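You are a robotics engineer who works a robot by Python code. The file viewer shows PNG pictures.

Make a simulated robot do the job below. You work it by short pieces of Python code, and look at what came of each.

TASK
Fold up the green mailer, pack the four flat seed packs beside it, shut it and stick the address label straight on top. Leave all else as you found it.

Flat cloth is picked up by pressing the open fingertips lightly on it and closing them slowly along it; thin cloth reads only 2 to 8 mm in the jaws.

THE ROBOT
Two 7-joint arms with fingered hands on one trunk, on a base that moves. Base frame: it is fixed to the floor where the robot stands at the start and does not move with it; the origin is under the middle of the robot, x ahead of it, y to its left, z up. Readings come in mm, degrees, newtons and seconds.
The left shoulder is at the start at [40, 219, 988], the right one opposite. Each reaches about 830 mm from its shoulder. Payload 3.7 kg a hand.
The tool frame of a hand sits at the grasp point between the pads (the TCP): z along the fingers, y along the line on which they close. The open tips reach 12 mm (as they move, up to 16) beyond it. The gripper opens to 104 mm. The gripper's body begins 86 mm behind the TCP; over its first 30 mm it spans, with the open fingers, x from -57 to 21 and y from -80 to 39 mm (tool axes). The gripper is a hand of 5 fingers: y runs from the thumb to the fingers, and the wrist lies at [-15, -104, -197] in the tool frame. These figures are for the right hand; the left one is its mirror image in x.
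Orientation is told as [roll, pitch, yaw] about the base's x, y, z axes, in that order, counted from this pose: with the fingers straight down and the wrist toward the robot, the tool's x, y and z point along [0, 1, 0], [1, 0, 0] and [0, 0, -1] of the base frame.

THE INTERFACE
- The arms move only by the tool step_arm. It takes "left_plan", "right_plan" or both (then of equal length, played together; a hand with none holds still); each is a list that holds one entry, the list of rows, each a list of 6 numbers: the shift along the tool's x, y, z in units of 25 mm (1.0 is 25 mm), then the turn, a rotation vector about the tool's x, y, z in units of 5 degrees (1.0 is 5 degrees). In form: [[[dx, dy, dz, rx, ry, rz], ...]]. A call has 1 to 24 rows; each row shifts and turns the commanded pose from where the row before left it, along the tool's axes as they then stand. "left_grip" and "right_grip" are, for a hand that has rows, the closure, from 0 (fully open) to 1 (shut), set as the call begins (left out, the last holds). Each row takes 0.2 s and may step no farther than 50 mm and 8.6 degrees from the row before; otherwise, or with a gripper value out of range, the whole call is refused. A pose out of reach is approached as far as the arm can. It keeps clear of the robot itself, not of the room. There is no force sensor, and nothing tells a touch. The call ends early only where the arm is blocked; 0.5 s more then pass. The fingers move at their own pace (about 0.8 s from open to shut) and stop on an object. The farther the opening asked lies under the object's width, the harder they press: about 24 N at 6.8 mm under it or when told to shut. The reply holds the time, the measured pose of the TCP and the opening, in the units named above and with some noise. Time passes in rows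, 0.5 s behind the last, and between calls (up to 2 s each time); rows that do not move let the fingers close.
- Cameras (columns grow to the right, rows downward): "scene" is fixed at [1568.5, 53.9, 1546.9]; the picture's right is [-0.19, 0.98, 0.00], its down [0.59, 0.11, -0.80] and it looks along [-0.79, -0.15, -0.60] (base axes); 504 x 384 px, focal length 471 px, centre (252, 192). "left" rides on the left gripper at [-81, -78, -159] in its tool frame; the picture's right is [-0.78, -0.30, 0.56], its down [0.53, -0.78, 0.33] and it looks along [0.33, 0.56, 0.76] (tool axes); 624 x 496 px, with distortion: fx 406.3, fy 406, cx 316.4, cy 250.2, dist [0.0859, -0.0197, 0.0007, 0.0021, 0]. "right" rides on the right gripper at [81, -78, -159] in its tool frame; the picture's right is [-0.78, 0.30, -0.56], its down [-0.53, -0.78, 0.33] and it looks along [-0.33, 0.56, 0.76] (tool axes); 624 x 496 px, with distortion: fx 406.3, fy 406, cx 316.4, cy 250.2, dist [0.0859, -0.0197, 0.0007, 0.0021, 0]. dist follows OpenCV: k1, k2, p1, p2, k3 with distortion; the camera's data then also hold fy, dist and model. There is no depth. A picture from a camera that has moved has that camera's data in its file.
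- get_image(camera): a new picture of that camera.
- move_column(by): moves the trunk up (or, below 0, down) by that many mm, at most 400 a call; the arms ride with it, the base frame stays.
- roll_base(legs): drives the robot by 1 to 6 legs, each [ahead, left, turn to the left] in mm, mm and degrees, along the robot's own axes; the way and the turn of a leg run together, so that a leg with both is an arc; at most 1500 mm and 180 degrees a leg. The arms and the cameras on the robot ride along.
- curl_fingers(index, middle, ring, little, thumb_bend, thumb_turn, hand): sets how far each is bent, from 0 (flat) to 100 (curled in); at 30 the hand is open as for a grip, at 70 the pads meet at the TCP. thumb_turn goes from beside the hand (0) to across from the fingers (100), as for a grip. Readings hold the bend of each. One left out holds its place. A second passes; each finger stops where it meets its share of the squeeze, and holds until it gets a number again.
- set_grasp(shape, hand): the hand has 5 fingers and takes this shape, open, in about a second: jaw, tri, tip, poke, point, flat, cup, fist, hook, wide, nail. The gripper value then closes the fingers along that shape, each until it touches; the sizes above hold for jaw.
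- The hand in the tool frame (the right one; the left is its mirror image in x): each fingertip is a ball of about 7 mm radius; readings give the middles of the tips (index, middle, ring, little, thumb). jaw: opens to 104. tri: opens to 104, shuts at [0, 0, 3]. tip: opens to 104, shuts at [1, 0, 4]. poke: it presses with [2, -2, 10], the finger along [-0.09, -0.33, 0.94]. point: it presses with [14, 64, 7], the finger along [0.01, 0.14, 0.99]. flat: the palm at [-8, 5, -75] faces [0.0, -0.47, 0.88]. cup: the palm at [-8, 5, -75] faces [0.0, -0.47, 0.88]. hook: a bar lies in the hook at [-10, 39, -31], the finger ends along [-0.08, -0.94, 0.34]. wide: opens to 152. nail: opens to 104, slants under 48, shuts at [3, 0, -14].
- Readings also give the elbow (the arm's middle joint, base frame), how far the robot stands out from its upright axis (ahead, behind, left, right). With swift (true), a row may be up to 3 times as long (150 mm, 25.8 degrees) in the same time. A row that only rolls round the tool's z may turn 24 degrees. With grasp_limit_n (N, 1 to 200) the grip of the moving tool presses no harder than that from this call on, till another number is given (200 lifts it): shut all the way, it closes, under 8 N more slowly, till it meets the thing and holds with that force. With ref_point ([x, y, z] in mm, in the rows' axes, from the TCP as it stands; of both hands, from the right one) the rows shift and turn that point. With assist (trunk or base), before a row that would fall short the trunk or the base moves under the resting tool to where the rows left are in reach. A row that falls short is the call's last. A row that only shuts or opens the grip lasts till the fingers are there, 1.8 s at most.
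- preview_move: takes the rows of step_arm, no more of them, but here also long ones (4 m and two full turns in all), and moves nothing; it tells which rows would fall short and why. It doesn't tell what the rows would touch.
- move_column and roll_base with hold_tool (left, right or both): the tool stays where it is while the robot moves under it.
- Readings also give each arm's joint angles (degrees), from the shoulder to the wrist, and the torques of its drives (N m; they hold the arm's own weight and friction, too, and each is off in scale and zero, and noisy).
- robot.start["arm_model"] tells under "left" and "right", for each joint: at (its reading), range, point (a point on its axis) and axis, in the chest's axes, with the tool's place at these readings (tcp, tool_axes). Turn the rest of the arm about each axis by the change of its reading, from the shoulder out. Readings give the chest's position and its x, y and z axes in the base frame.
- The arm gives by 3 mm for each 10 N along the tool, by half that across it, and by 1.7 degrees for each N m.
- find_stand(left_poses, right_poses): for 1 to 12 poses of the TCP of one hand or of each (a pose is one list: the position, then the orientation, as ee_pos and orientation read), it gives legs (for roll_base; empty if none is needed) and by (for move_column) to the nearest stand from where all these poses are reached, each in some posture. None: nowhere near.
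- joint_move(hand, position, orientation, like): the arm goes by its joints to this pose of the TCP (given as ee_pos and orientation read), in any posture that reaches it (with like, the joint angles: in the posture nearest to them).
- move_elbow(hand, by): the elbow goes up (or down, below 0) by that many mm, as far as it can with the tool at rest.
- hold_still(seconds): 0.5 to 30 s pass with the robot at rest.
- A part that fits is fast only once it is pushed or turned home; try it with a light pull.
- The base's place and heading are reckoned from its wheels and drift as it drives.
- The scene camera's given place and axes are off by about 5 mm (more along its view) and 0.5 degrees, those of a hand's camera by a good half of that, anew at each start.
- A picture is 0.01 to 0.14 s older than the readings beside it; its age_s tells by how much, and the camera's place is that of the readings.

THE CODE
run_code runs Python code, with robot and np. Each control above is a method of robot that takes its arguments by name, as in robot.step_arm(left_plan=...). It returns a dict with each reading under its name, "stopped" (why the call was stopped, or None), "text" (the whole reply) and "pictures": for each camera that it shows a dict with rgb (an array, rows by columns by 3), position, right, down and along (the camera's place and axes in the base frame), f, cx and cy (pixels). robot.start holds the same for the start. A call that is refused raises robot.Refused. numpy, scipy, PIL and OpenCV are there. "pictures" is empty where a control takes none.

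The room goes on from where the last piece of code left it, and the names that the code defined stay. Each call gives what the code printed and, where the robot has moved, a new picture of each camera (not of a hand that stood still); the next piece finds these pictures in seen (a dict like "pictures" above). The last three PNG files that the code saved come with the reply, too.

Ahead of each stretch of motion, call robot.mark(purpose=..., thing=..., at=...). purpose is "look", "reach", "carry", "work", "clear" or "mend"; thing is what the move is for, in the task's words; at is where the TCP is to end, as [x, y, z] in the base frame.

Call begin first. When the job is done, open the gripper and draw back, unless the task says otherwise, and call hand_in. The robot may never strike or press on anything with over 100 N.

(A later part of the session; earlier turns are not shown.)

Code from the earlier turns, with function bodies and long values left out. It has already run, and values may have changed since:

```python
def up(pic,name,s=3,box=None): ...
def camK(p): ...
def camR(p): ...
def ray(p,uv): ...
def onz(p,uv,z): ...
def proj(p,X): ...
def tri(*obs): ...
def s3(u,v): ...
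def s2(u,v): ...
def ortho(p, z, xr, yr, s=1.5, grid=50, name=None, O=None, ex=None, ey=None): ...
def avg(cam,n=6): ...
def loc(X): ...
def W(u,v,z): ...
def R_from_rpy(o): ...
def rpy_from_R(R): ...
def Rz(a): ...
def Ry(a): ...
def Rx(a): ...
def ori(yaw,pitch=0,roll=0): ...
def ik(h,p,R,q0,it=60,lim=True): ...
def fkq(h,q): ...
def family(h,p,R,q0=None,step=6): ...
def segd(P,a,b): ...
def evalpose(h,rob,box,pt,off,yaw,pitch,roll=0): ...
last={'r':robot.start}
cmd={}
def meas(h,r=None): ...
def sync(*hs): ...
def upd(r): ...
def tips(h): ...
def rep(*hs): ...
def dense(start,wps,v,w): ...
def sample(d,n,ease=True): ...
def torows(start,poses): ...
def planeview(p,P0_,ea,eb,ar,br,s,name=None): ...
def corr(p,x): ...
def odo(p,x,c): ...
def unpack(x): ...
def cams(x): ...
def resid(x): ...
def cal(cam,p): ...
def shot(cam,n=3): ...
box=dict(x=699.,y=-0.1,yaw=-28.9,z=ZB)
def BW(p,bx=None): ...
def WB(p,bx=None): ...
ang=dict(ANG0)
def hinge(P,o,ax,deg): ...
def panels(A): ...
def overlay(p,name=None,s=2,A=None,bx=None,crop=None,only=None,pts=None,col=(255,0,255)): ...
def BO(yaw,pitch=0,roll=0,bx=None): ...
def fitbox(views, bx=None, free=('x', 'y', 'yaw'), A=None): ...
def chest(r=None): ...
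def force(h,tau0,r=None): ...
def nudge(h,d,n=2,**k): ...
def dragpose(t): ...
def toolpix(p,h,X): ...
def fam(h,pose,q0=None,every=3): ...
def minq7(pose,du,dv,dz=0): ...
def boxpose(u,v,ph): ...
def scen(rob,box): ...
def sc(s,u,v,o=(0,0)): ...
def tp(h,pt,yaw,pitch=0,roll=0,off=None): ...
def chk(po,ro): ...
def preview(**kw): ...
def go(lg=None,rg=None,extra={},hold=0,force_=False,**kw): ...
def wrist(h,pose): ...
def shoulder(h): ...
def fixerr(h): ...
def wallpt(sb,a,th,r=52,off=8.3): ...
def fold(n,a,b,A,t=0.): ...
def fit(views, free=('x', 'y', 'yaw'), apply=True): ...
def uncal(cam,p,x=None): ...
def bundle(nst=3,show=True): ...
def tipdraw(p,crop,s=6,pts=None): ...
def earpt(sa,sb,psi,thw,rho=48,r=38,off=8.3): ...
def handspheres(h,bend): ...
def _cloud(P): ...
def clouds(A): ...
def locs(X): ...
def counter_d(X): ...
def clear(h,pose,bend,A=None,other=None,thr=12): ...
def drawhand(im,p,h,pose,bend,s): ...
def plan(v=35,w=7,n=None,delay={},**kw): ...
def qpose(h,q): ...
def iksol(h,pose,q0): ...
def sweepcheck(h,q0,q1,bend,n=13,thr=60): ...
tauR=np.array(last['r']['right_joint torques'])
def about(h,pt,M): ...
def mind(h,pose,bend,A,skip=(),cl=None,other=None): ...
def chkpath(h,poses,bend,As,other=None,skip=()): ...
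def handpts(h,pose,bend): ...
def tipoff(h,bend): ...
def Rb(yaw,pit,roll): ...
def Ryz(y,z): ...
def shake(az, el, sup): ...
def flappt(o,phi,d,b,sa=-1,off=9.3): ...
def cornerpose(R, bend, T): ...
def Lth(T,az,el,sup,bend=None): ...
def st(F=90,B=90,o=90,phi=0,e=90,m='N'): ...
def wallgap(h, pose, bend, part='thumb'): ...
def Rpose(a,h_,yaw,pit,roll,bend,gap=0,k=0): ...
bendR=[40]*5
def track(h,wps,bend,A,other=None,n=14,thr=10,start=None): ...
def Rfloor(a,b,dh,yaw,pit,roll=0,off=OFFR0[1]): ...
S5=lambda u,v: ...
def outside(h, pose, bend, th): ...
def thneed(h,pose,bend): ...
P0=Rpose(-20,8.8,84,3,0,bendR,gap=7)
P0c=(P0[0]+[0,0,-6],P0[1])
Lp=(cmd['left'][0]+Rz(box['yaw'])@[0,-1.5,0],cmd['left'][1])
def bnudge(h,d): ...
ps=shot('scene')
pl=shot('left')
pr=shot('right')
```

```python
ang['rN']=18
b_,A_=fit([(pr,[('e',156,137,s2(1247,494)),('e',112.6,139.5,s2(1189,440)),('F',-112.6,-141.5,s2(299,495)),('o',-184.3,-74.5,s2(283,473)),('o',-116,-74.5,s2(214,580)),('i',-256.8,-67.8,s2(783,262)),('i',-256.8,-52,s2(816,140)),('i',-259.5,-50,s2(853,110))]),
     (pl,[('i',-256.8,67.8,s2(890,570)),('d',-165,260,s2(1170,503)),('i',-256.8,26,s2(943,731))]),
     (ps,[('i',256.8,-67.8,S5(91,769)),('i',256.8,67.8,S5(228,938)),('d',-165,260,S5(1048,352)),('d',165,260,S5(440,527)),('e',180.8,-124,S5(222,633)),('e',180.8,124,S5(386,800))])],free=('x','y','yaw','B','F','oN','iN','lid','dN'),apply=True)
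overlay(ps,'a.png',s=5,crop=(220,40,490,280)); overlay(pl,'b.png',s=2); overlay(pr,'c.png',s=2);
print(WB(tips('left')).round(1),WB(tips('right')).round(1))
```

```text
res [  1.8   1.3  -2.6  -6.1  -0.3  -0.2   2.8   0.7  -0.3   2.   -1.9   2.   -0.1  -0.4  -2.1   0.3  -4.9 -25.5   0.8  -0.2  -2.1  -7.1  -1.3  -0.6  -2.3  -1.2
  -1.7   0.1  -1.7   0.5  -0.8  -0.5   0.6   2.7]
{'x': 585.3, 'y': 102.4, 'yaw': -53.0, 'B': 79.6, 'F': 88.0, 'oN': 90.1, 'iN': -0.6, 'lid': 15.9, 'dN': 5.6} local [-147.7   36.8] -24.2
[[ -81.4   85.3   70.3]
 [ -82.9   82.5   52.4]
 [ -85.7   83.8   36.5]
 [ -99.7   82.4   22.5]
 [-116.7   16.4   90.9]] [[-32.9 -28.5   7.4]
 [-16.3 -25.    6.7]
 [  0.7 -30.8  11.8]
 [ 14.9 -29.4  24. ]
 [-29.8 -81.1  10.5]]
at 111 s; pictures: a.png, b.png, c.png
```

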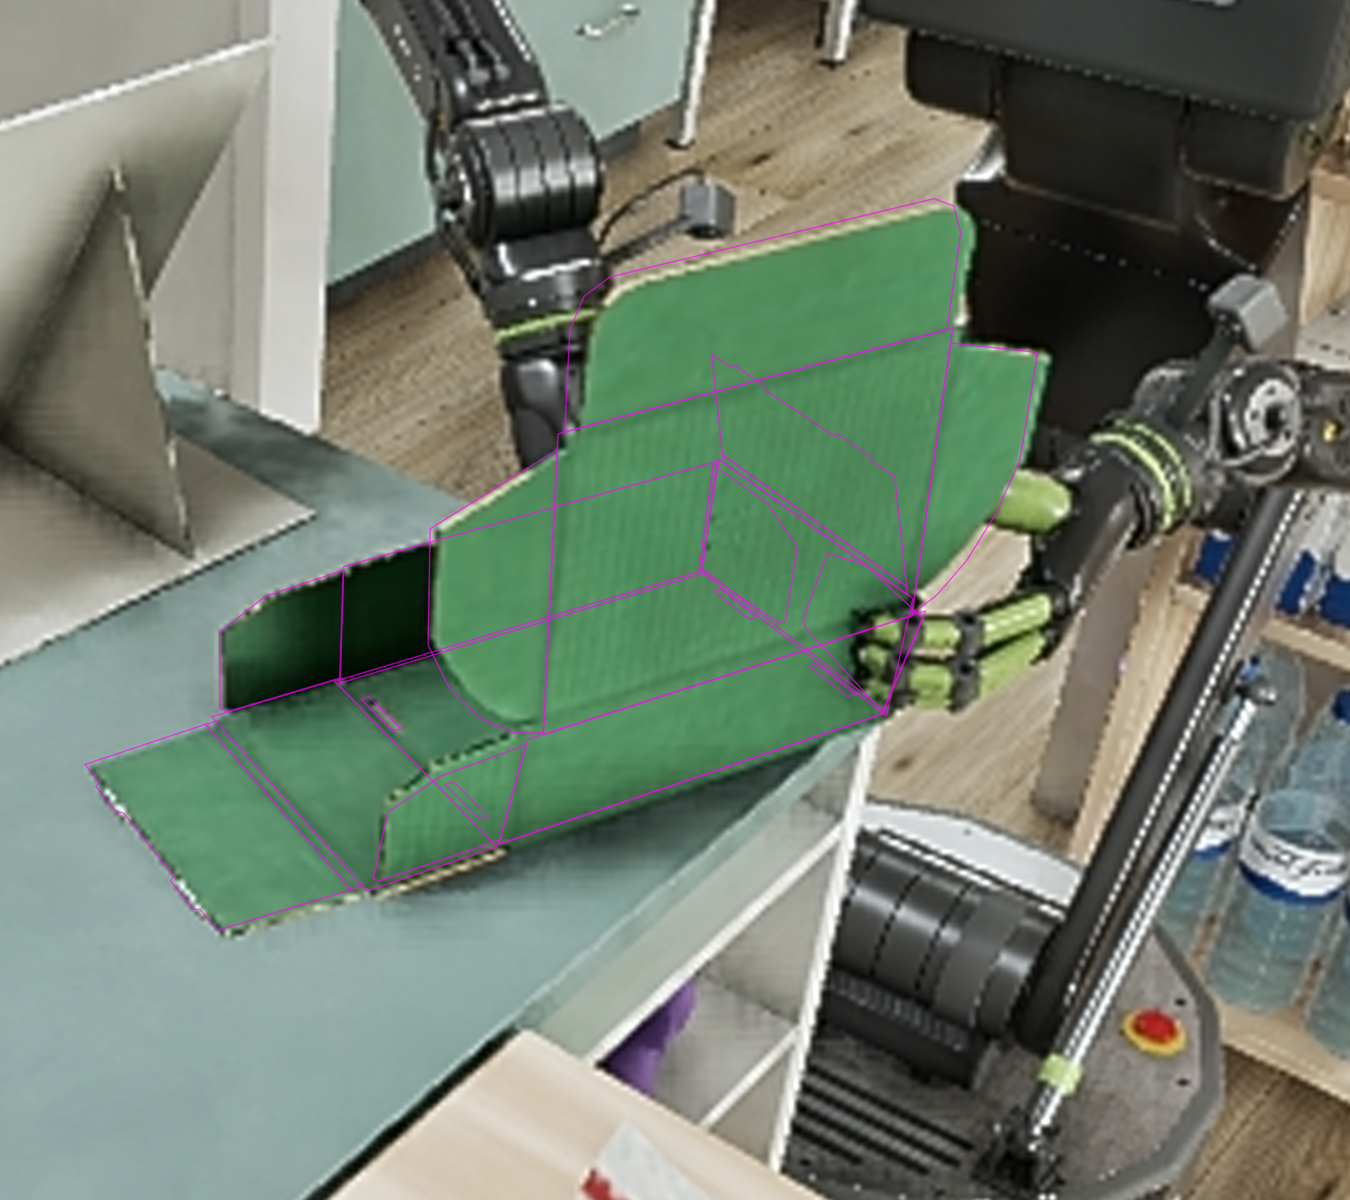

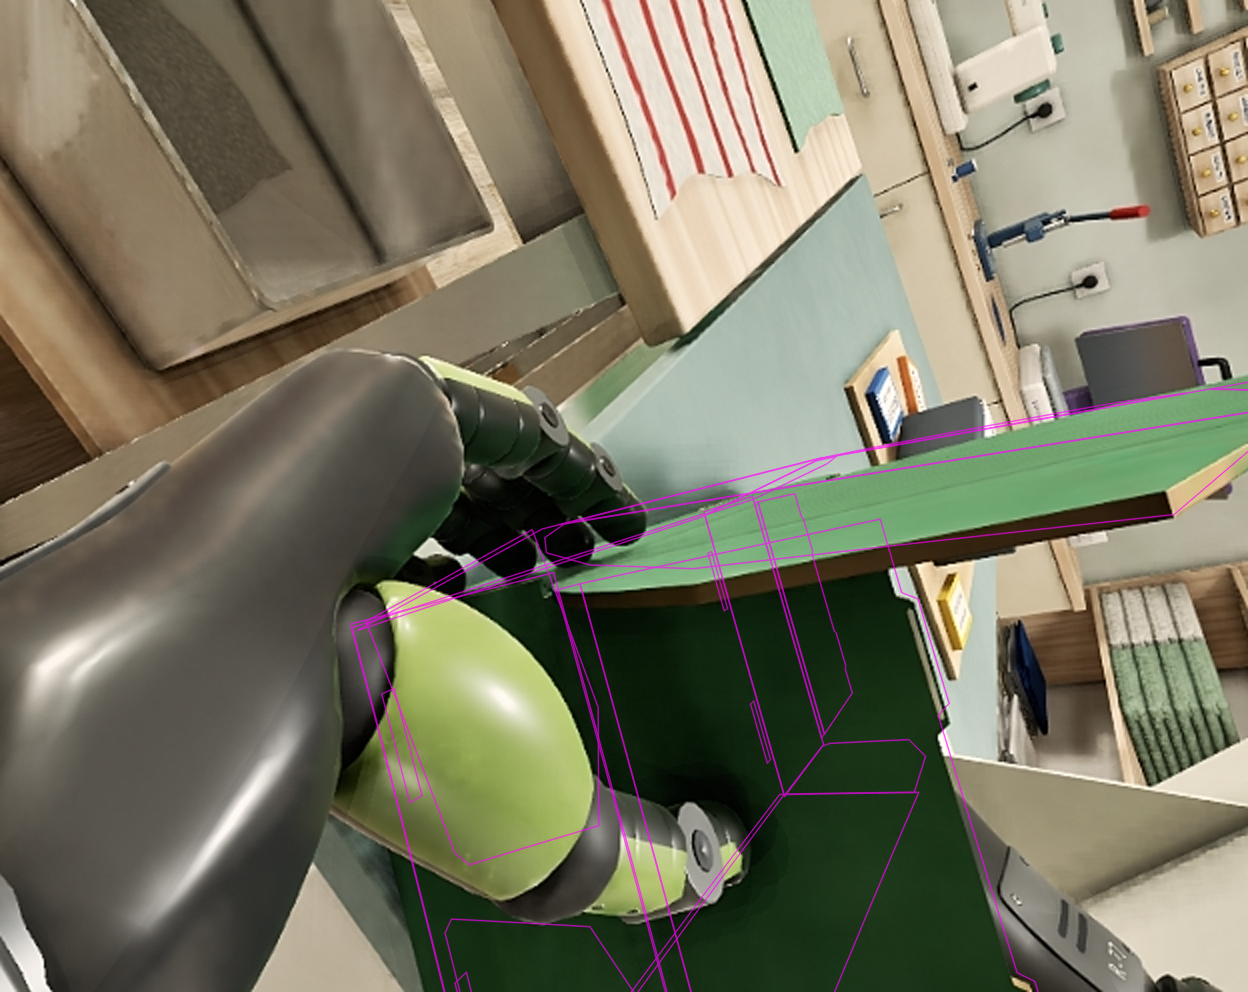

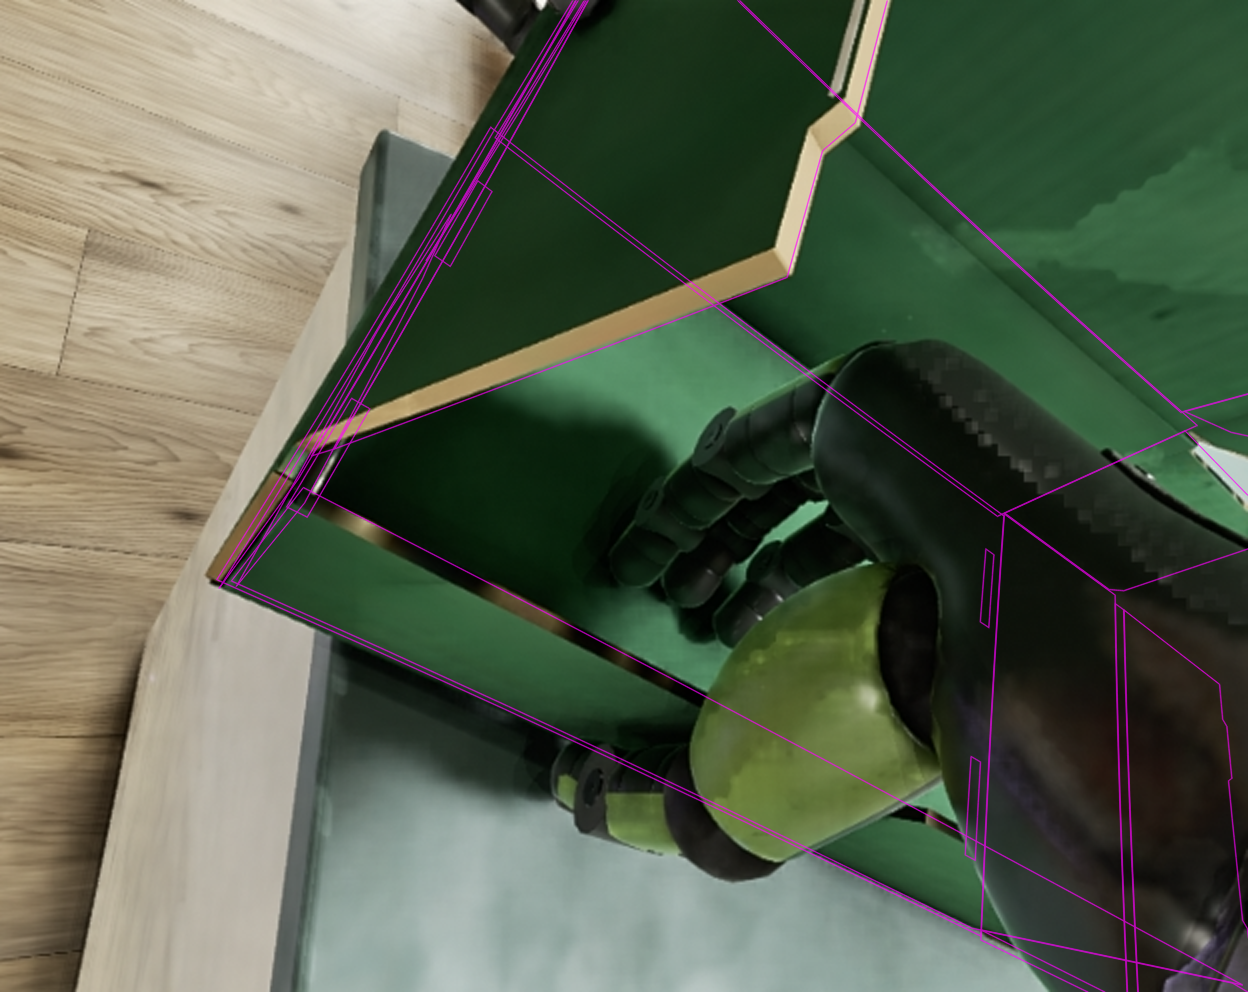

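```python
ang.update(B=87,lid=3,dN=2,F=90,rN=12,iN=6)
bL=[46,44,40,44,43]
LP=[bnudge('left',(5,0,7)),bnudge('left',(14,-0.5,9)),bnudge('left',(22,-0.5,8))]
for po,ph in zip(LP,(25,38,50)): print(clear('left',po,bL,{**ang,'rN':ph*.6,'iN':ph*.4},thr=12))
print(clear('right',meas('right'),[59,56,61,60,53],{**ang,'rN':30,'iN':20},thr=25))
robot.mark(purpose='work',thing='near inner wall of the green mailer',at=[float(x) for x in LP[-1][0]])
nudge('right',(0,0,-5),n=2)
print(force('right',tauR),last['r']['right_bend'])
go(left=LP,n=5)
rep('left','right'); print(force('right',tauR),WB(tips('left')).round(1),WB(tips('right')).round(1))
ps=shot('scene'); pl=shot('left'); pr=shot('right')
ang.update(oN=90,rN=30,iN=18)
overlay(ps,'a.png',s=5,crop=(220,40,490,280)); overlay(pl,'b.png',s=2); overlay(pr,'c.png',s=2);
```

```text
['little2~oN 1', 'thumb2~iN -1', 'little3~B -6', 'little2~eBN -0', 'index3~lid -6', 'palm~dN 8']
['little2~oN 2', 'thumb2~iN -1', 'middle3~B -6', 'little2~eBN 0', 'index3~lid -6', 'palm~dN 3']
['little2~oN 3', 'thumb2~iN 0', 'little3~B -7', 'little2~eBN 2', 'index3~lid -5', 'palm~dN -1']
['middle3~base -1', 'palm~iN 9', 'thumb2~F -4', 'middle3~counter 1']
[ 0.6 -3.9 10.7] [60.0, 57.0, 61.0, 60.0, 53.0, 100.0]
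left P [578.5 197.9 949.2] err [ 1.9  3.1 -0.2] [ 0.2 -0.3  0.3] gap 67.2 bend [46.0, 44.0, 40.0, 43.0, 42.0, 99.0] 
   q [5.2, 20.2, -25.9, 112.6, -9.7, -33.5, 136.1] elbow [298.7, 621.4, 902.8]
right P [529.3  95.7 874.7] err [-0.1 -1.6  6.3] [ 0.2 -0.6 -0.1] gap 38.0 bend [60.0, 57.0, 61.0, 60.0, 53.0, 100.0] 
   q [84.4, 24.7, -104.5, 78.9, 94.8, -38.4, -11.6] elbow [195.3, -73.4, 1168.0]
t 113.3 chest [68.4, 381.7, 1200.7] base [66.9, 381.4, -29.1]
[ 1.1 -4.5 10.4] [[-60.6  84.2  79.2]
 [-62.   81.5  61.3]
 [-64.9  82.7  45.4]
 [-79.9  82.6  30.6]
 [-96.2  14.6 101.6]] [[-32.4 -28.2   7.5]
 [-15.5 -25.1   7.5]
 [  1.5 -30.5  10.8]
 [ 15.7 -29.2  22.9]
 [-28.9 -80.8   8.9]]
at 113 s; pictures: scene, left, a.png, b.png, c.png
```

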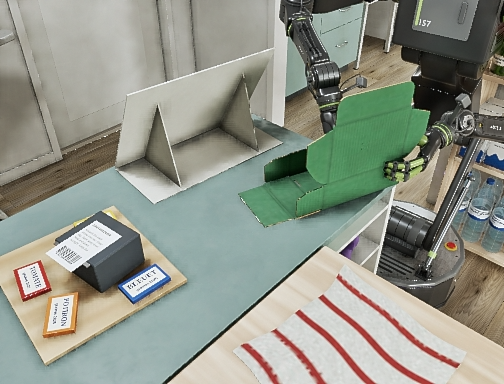

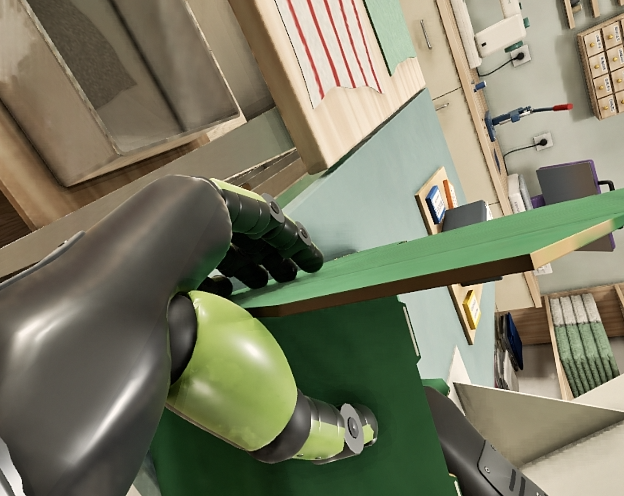

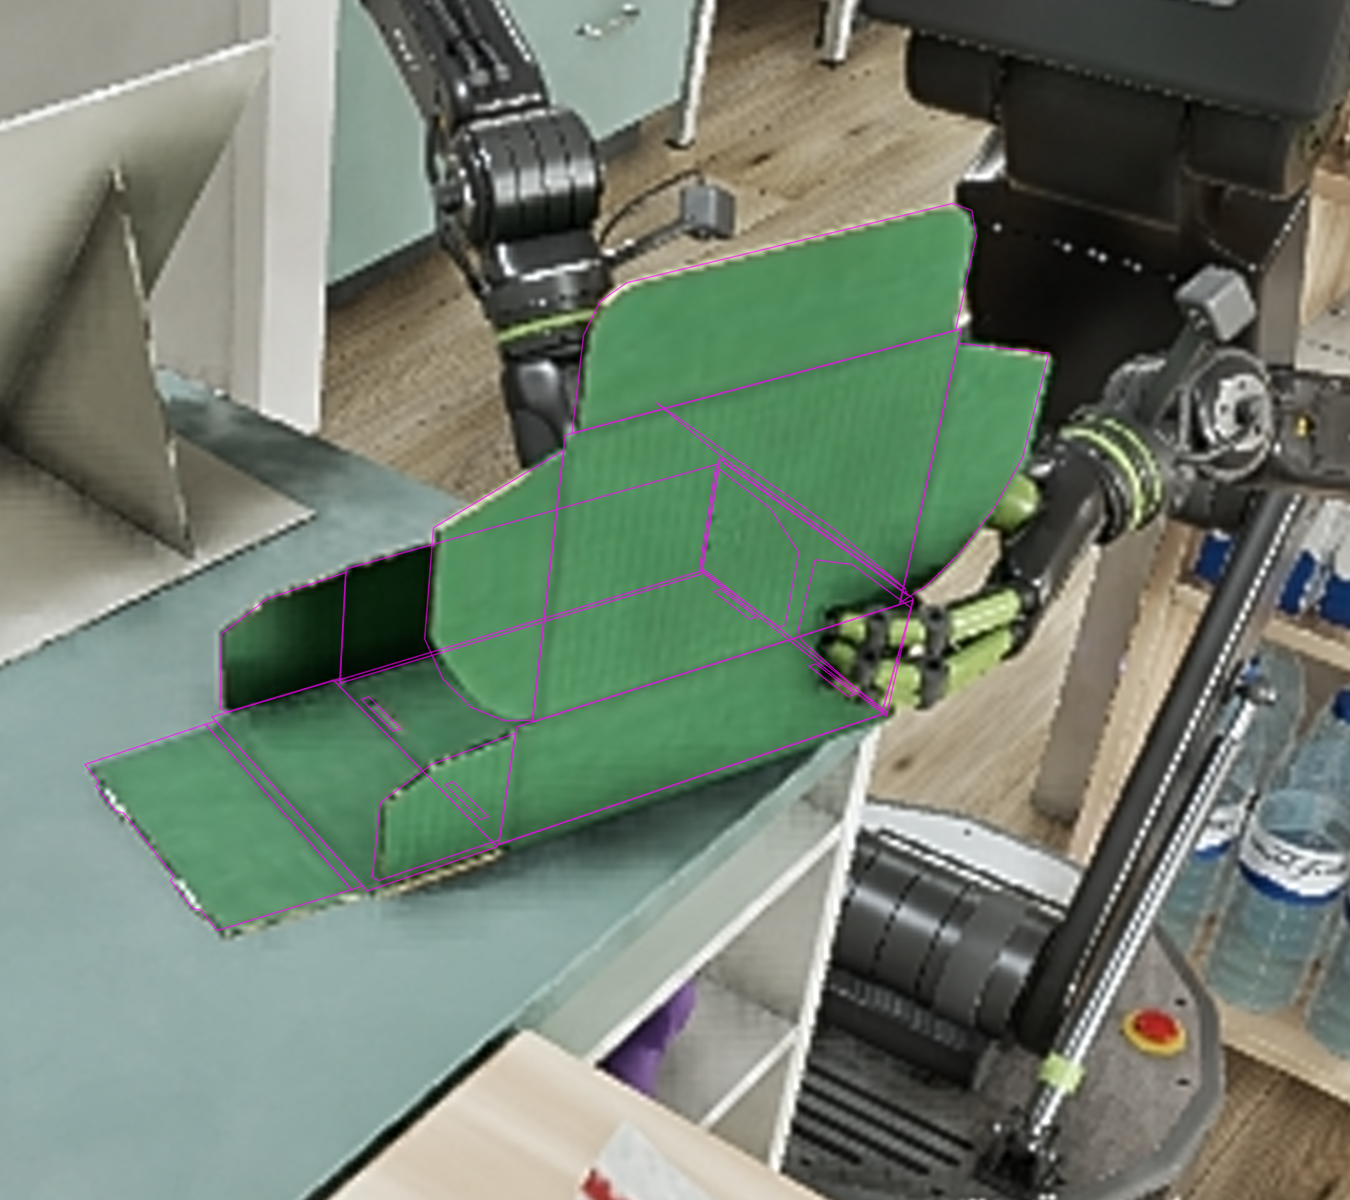

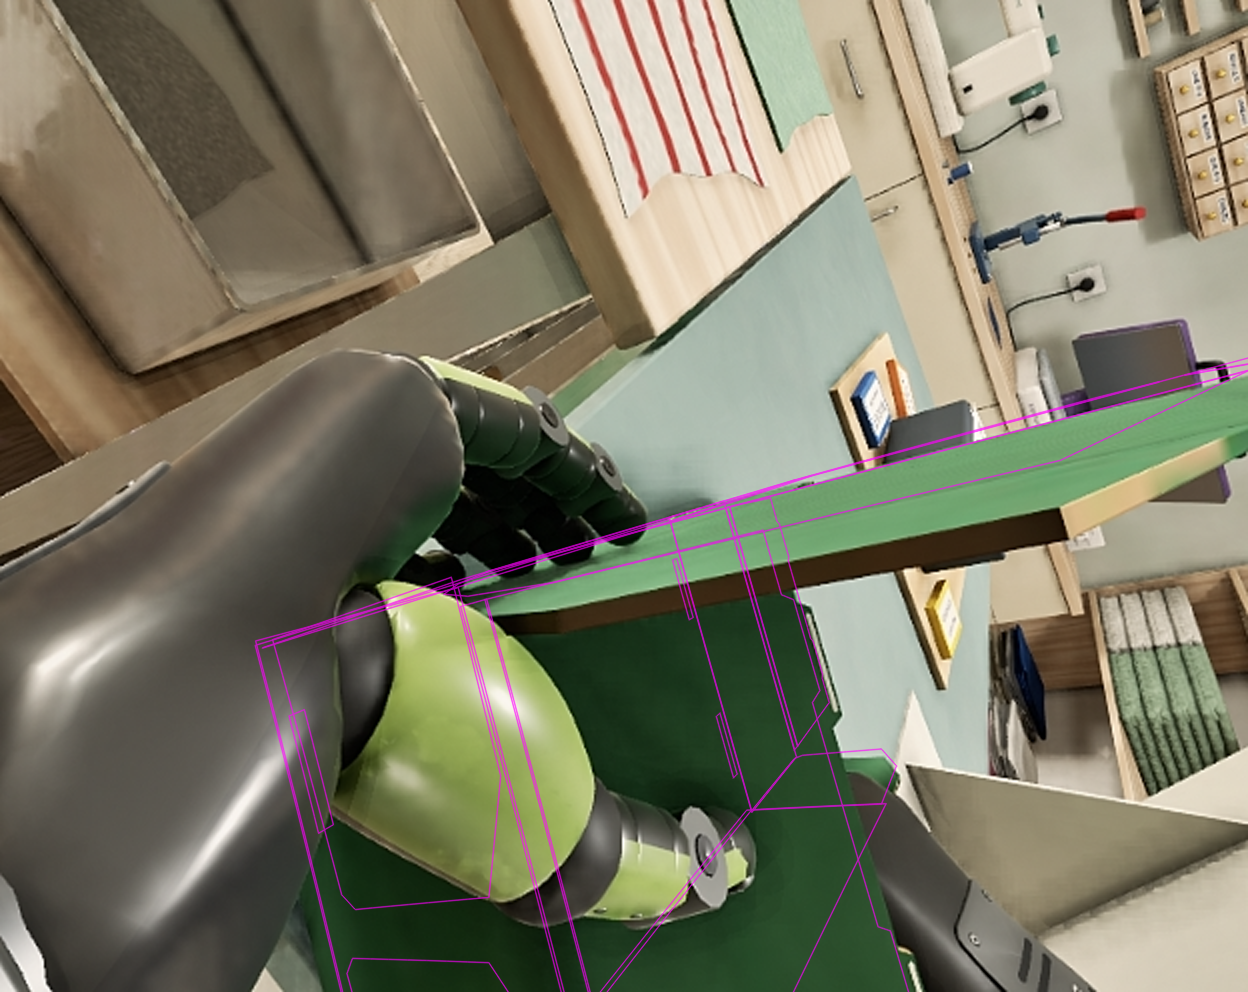

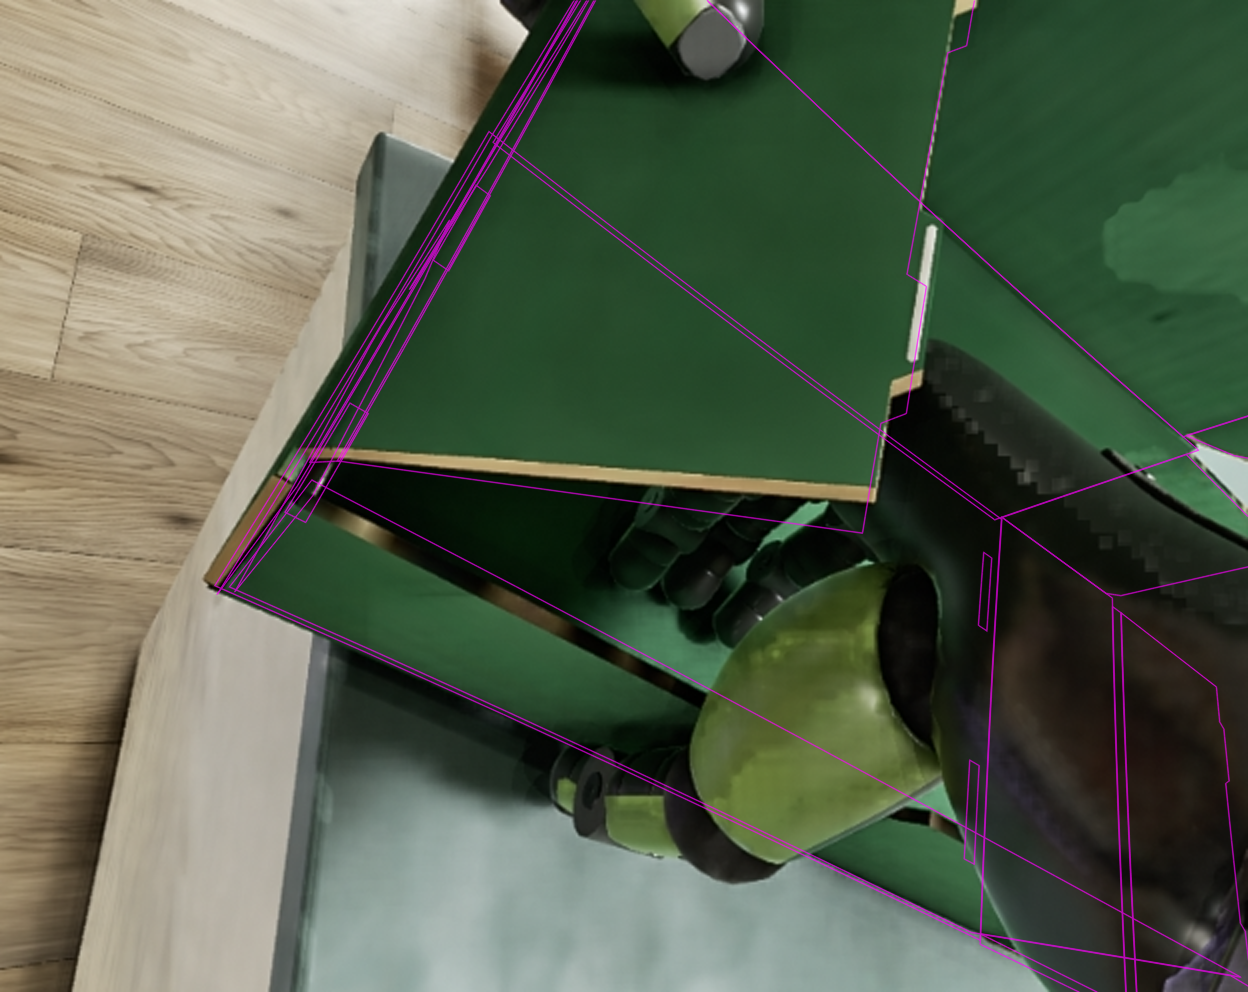

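```python
ang.update(rN=28,iN=17,dN=8)
bR=[26,8,8,8,54]; TH=np.array([-1.2,-27.5,3.2])
def Rth(a,h_,yaw,pit,roll=0,b=-80.3):
    R=BO(yaw,pit,roll); return (BW((a,b,h_))-R@TH,R)
Lnow=(meas('left'),[46,44,40,43,42])
def showR(L,phs,oth=Lnow):
    for po,ph in zip(L,phs):
        tb=WB(po[0]+tipoff('right',bR)@po[1].T)
        print('idx',tb[0].round(),'mid',tb[1].round(),'wr',loc(wrist('right',po)).round(),clear('right',po,bR,{**ang,'rN':min(90,ph*.6),'iN':ph-min(90,ph*.6)},oth,thr=12))
print(np.degrees(np.arctan2(*(meas('right')[1][:2,1][::-1])))-box['yaw'])
T1=[Rth(-28,20,86,-4),Rth(-27,42,85,-26),Rth(-33,57,83,-48),Rth(-48,59,82,-54)]
T2=[Rth(-68,59,82,-53),Rth(-80,57,82,-45),Rth(-80,55,82,-38)]
showR(T1+T2,[45]*6+[55]); preview(right=T1+T2)
```

```text
86.6080888810749
idx [-29.  12.  31.] mid [-11.  35.  50.] wr [-237. -111. 1078.] ['thumb2~base 11', 'thumb2~F -2']
idx [-27.   1.  87.] mid [ -9.  16. 113.] wr [-270. -169. 1052.] ['thumb2~F -3']
idx [-33. -22. 129.] mid [-16. -19. 159.] wr [-303. -201.  997.] ['thumb2~F -4']
idx [-48. -29. 136.] mid [-31. -30. 167.] wr [-323. -199.  978.] ['thumb2~F -4']
idx [-68. -28. 135.] mid [-51. -28. 166.] wr [-341. -190.  982.] ['index3~iN 6', 'thumb2~F -4']
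idx [-79. -18. 126.] mid [-61. -14. 156.] wr [-346. -177. 1008.] ['index3~iN 5', 'thumb2~F -3', 'index3~other thumb2 28']
idx [-77. -10. 115.] mid [-60.  -2. 145.] wr [-340. -166. 1029.] ['index3~iN 7', 'thumb2~F -3', 'index3~other thumb2 18']
rows 12 ['every row is in reach']
at 113 s; pictures: scene
```

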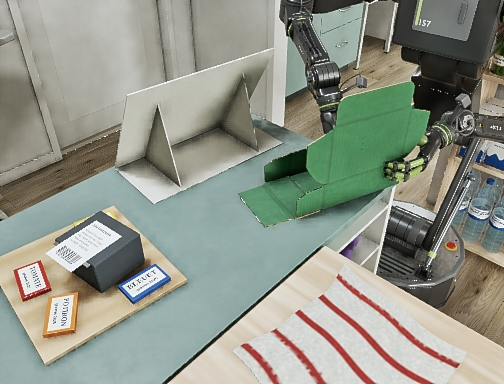

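```python
robot.mark(purpose='reach',thing='near inner wall of the green mailer',at=[float(x) for x in T1[-1][0]])
upd(robot.curl_fingers(index=26,middle=8,ring=8,little=8,hand='right')); print(last['r']['right_bend'],last['r']['right_fingertips'])
go(right=T1[:3],v=20,w=5)
rep('left','right'); print(force('right',tauR),WB(tips('left')).round(1),WB(tips('right')).round(1),last['r']['right_fingertips'])
ps=shot('scene'); pl=shot('left'); pr=shot('right')
overlay(ps,'a.png',s=5,crop=(220,40,490,280)); overlay(pl,'b.png',s=2); overlay(pr,'c.png',s=2);
```

```text
[36.0, 43.0, 23.0, 23.0, 47.0, 100.0] [[6.8, 51.7, 2.5], [-9.7, 43.0, 2.2], [-29.2, 69.1, -4.5], [-47.7, 61.6, -23.1], [-1.5, -32.8, 2.6]]
left P [577.8 194.3 948.4] err [ 1.2 -0.5 -1. ] [0.3 0.  0.3] gap 66.9 bend [46.0, 44.0, 40.0, 43.0, 42.0, 98.0] 
   q [5.5, 20.0, -26.1, 112.4, -9.6, -33.6, 136.2] elbow [298.7, 617.8, 902.1]
right P [511.7  89.8 944. ] err [-2.9  0.3  1.1] [-0.2  0.4 -0.4] gap 83.8 bend [27.0, 8.0, 8.0, 8.0, 36.0, 100.0] 
   q [37.1, 40.9, -52.7, 95.9, 122.9, -18.2, -70.9] elbow [41.8, -78.0, 1010.5]
t 117.5 chest [69.5, 379.1, 1201.2] base [66.9, 381.3, -29.1]
[13.5  1.6 -3.8] [[-58.1  81.4  78.2]
 [-59.4  80.   60.1]
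 [-63.   79.6  44.6]
 [-77.5  80.3  28.6]
 [-93.8  11.8 102.6]] [[-34.7 -23.1 126.7]
 [-15.9 -10.3 157.1]
 [  2.8 -21.2 156.1]
 [ 19.1 -47.4 155.3]
 [-34.1 -87.8  53.1]] [[6.0, 62.8, 0.5], [-11.0, 95.5, -8.9], [-30.9, 89.1, -14.4], [-50.5, 72.3, -31.5], [-2.9, -34.7, 3.0]]
at 118 s; pictures: scene, right, left, a.png, b.png, c.png
```

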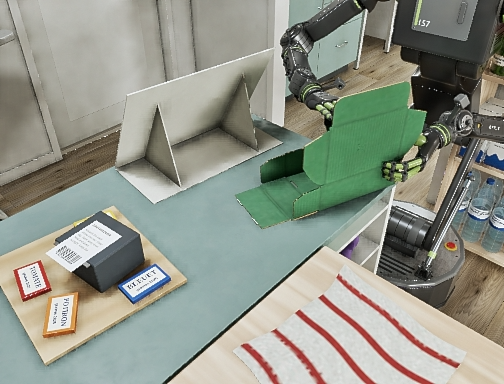

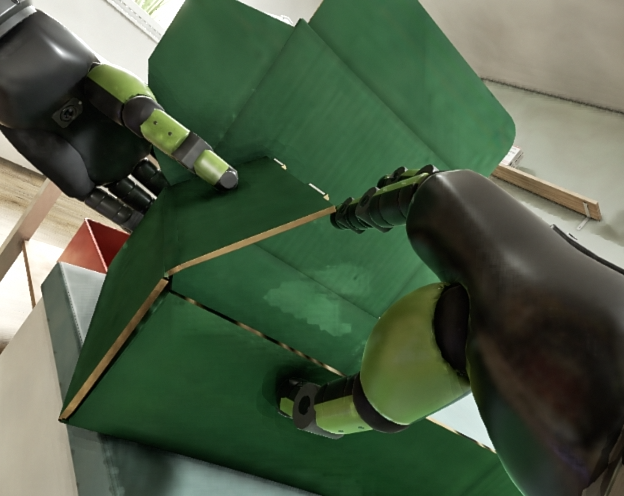

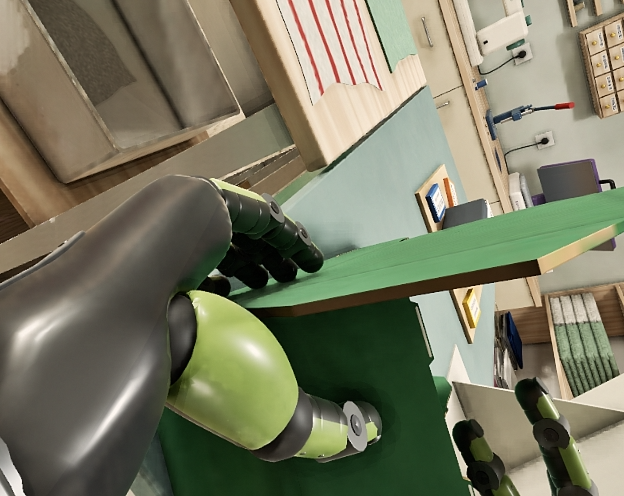

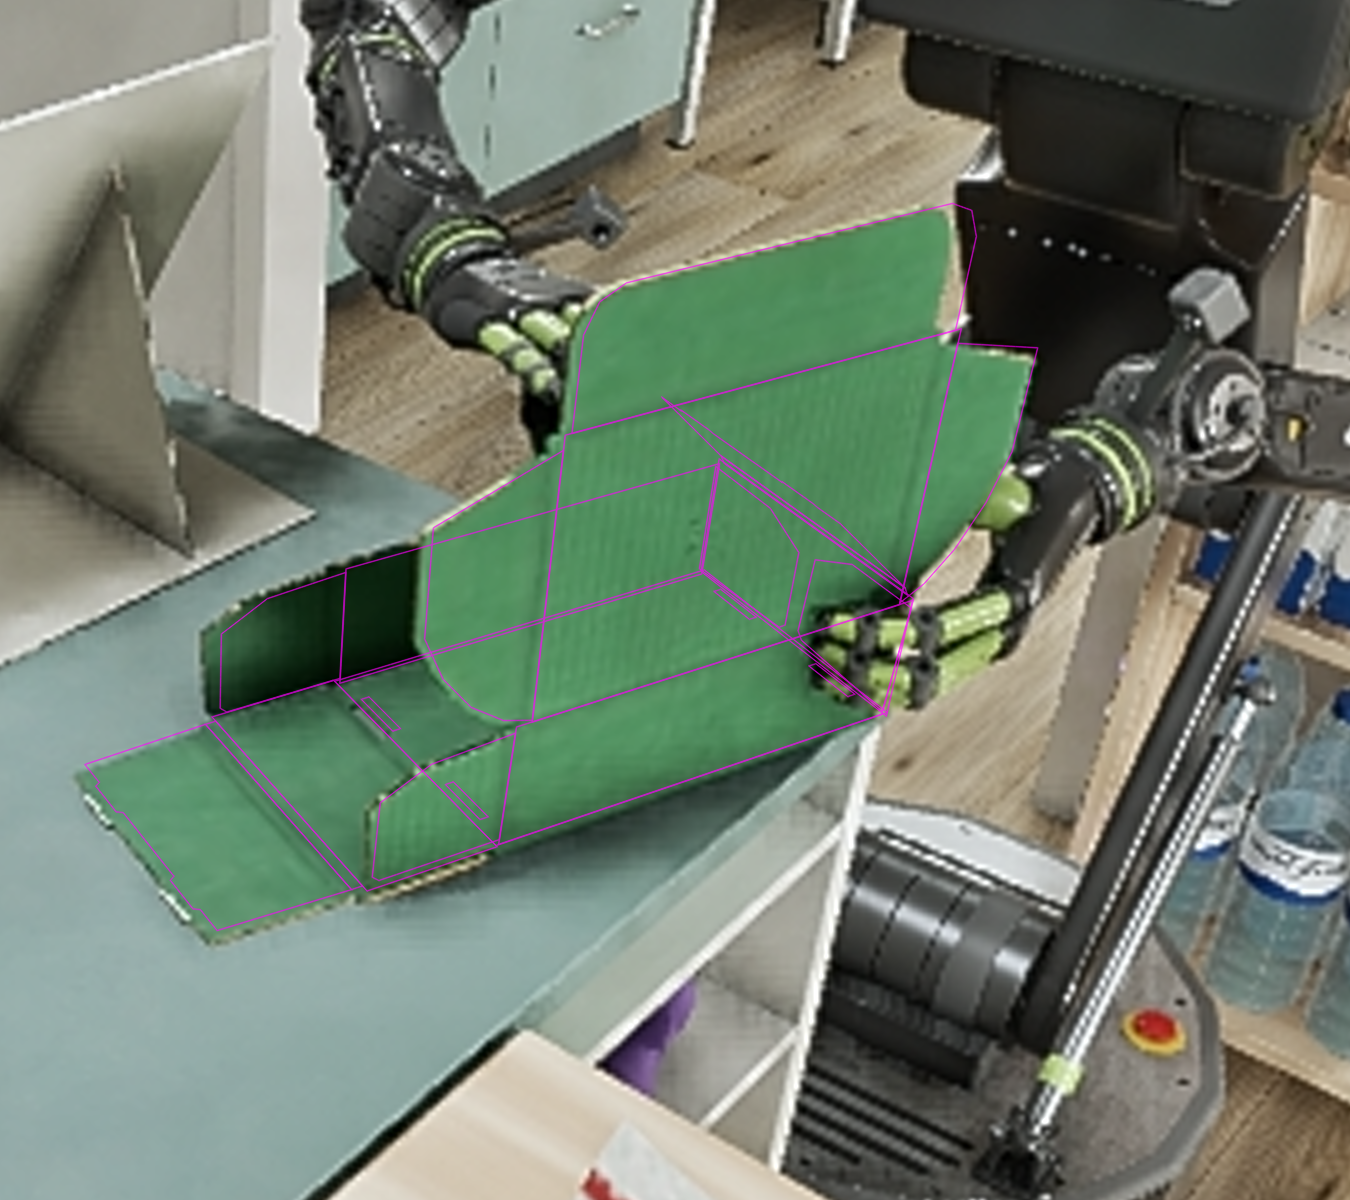

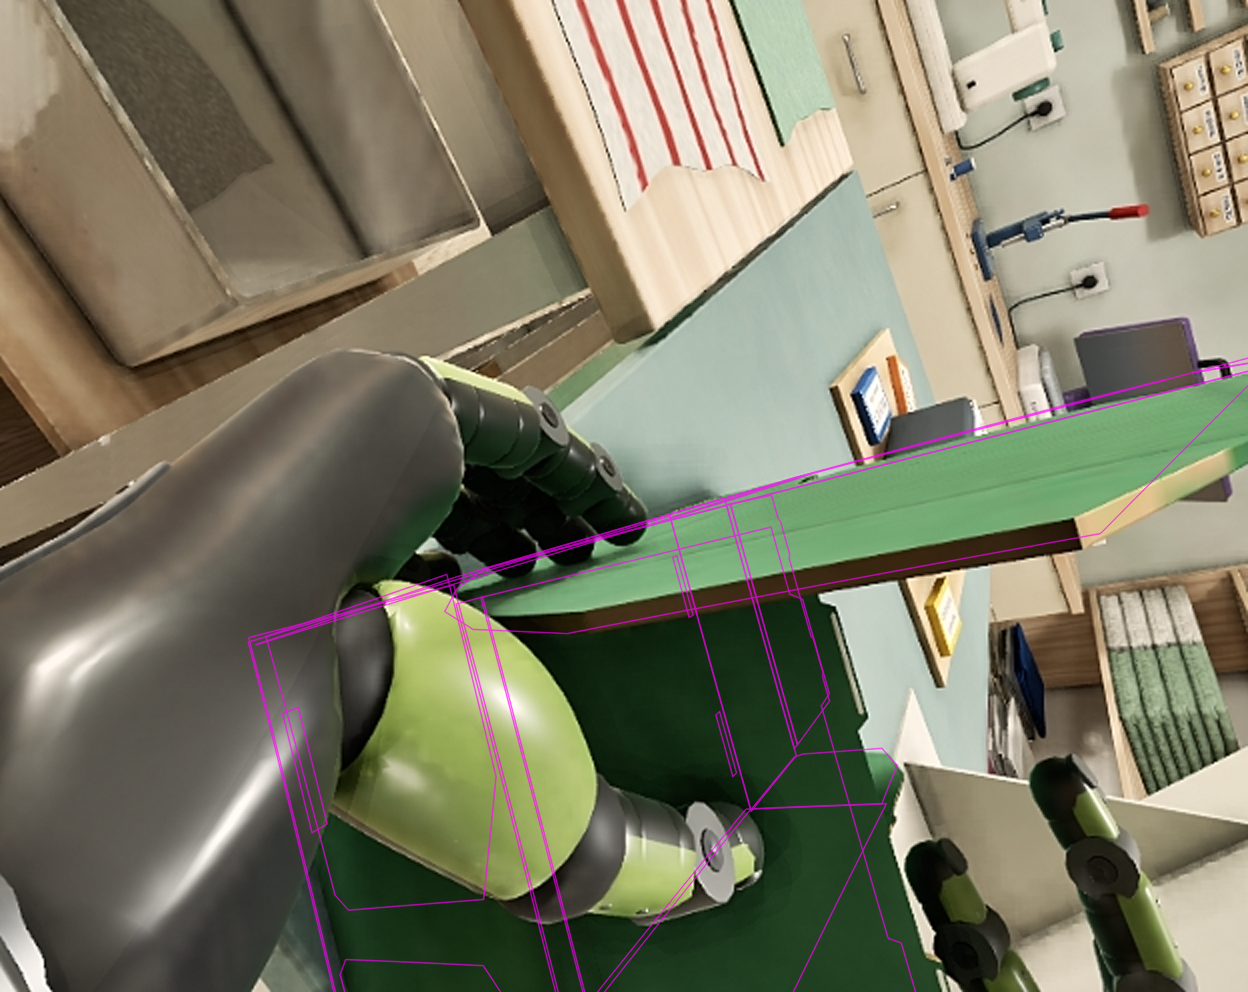

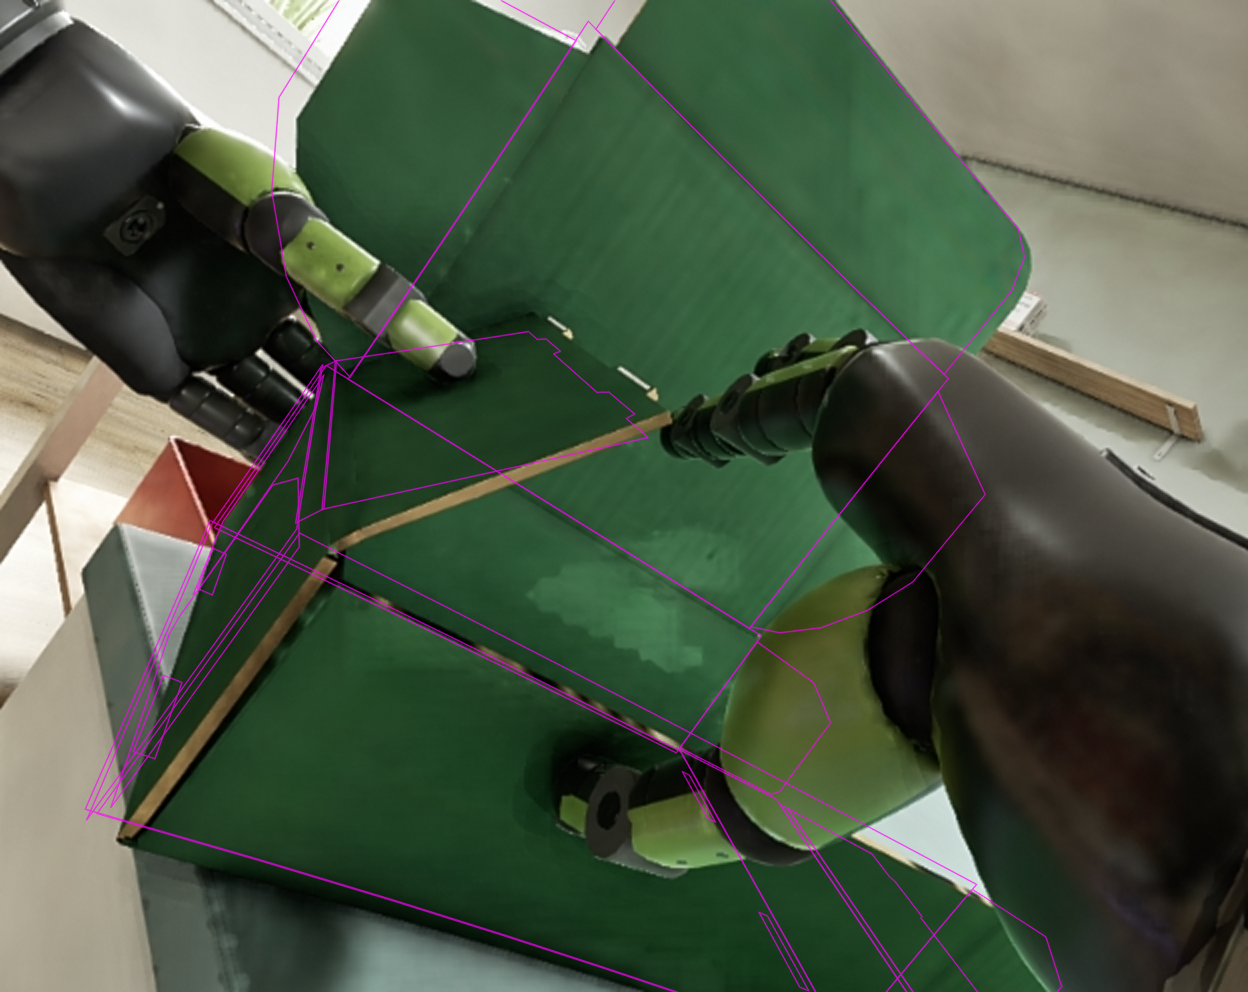

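```python
b_,A_=fit([(pr,[('F',-112.6,-141.5,s2(344,582)),('o',-184.3,-74.5,s2(327,560)),('o',-116,-74.5,s2(126,836)),('i',-256.8,-67.8,s2(669,417)),('i',-256.8,67.8,s2(533,312)),('lid',-104.3,287,s2(600,38)),('d',-104.3,280,s2(587,51)),('d',-165,206,s2(297,120)),('B',104.3,143,s2(758,635))]),
     (pl,[('d',-165,260,s2(1080,535)),('i',-256.8,26,s2(865,726))]),
     (ps,[('i',256.8,-67.8,S5(75,776)),('i',256.8,67.8,S5(213,944)),('d',-165,260,S5(1035,355)),('d',165,260,S5(426,530)),('e',180.8,-124,S5(203,635)),('e',180.8,124,S5(370,808))])],free=('x','y','yaw','B','F','oN','iN','lid','dN'),apply=True)
overlay(ps,'a.png',s=5,crop=(220,40,490,280)); overlay(pl,'b.png',s=2); overlay(pr,'c.png',s=2);
print(WB(tips('left')).round(1),WB(tips('right')).round(1))
```

```text
res [-1.1 -0.2  0.3 -2.1 -0.3  5.2  1.7 -1.6  1.2 -0.2  1.1  0.2  1.2  3.1 -0.3 -1.5 -4.6 -4.3  1.3 -0.3 -5.2 -0.4 -1.2 -0.7 -1.7 -1.2 -2.  -0.5 -0.3  1.6 -0.7
 -0.4  1.2  1.9]
{'x': 587.4, 'y': 94.3, 'yaw': -52.0, 'B': 79.7, 'F': 85.5, 'oN': 88.9, 'iN': 9.9, 'lid': 13.1, 'dN': 7.2} local [-141.9   30.8] -23.2
[[ -64.4   85.7   78.2]
 [ -65.7   84.2   60.1]
 [ -69.3   83.9   44.6]
 [ -83.8   84.9   28.6]
 [-101.3   16.6  102.6]] [[-42.7 -19.3 126.7]
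 [-23.7  -6.8 157.1]
 [ -5.2 -18.  156.1]
 [ 10.7 -44.5 155.3]
 [-43.2 -83.9  53.1]]
at 118 s; pictures: a.png, b.png, c.png
```

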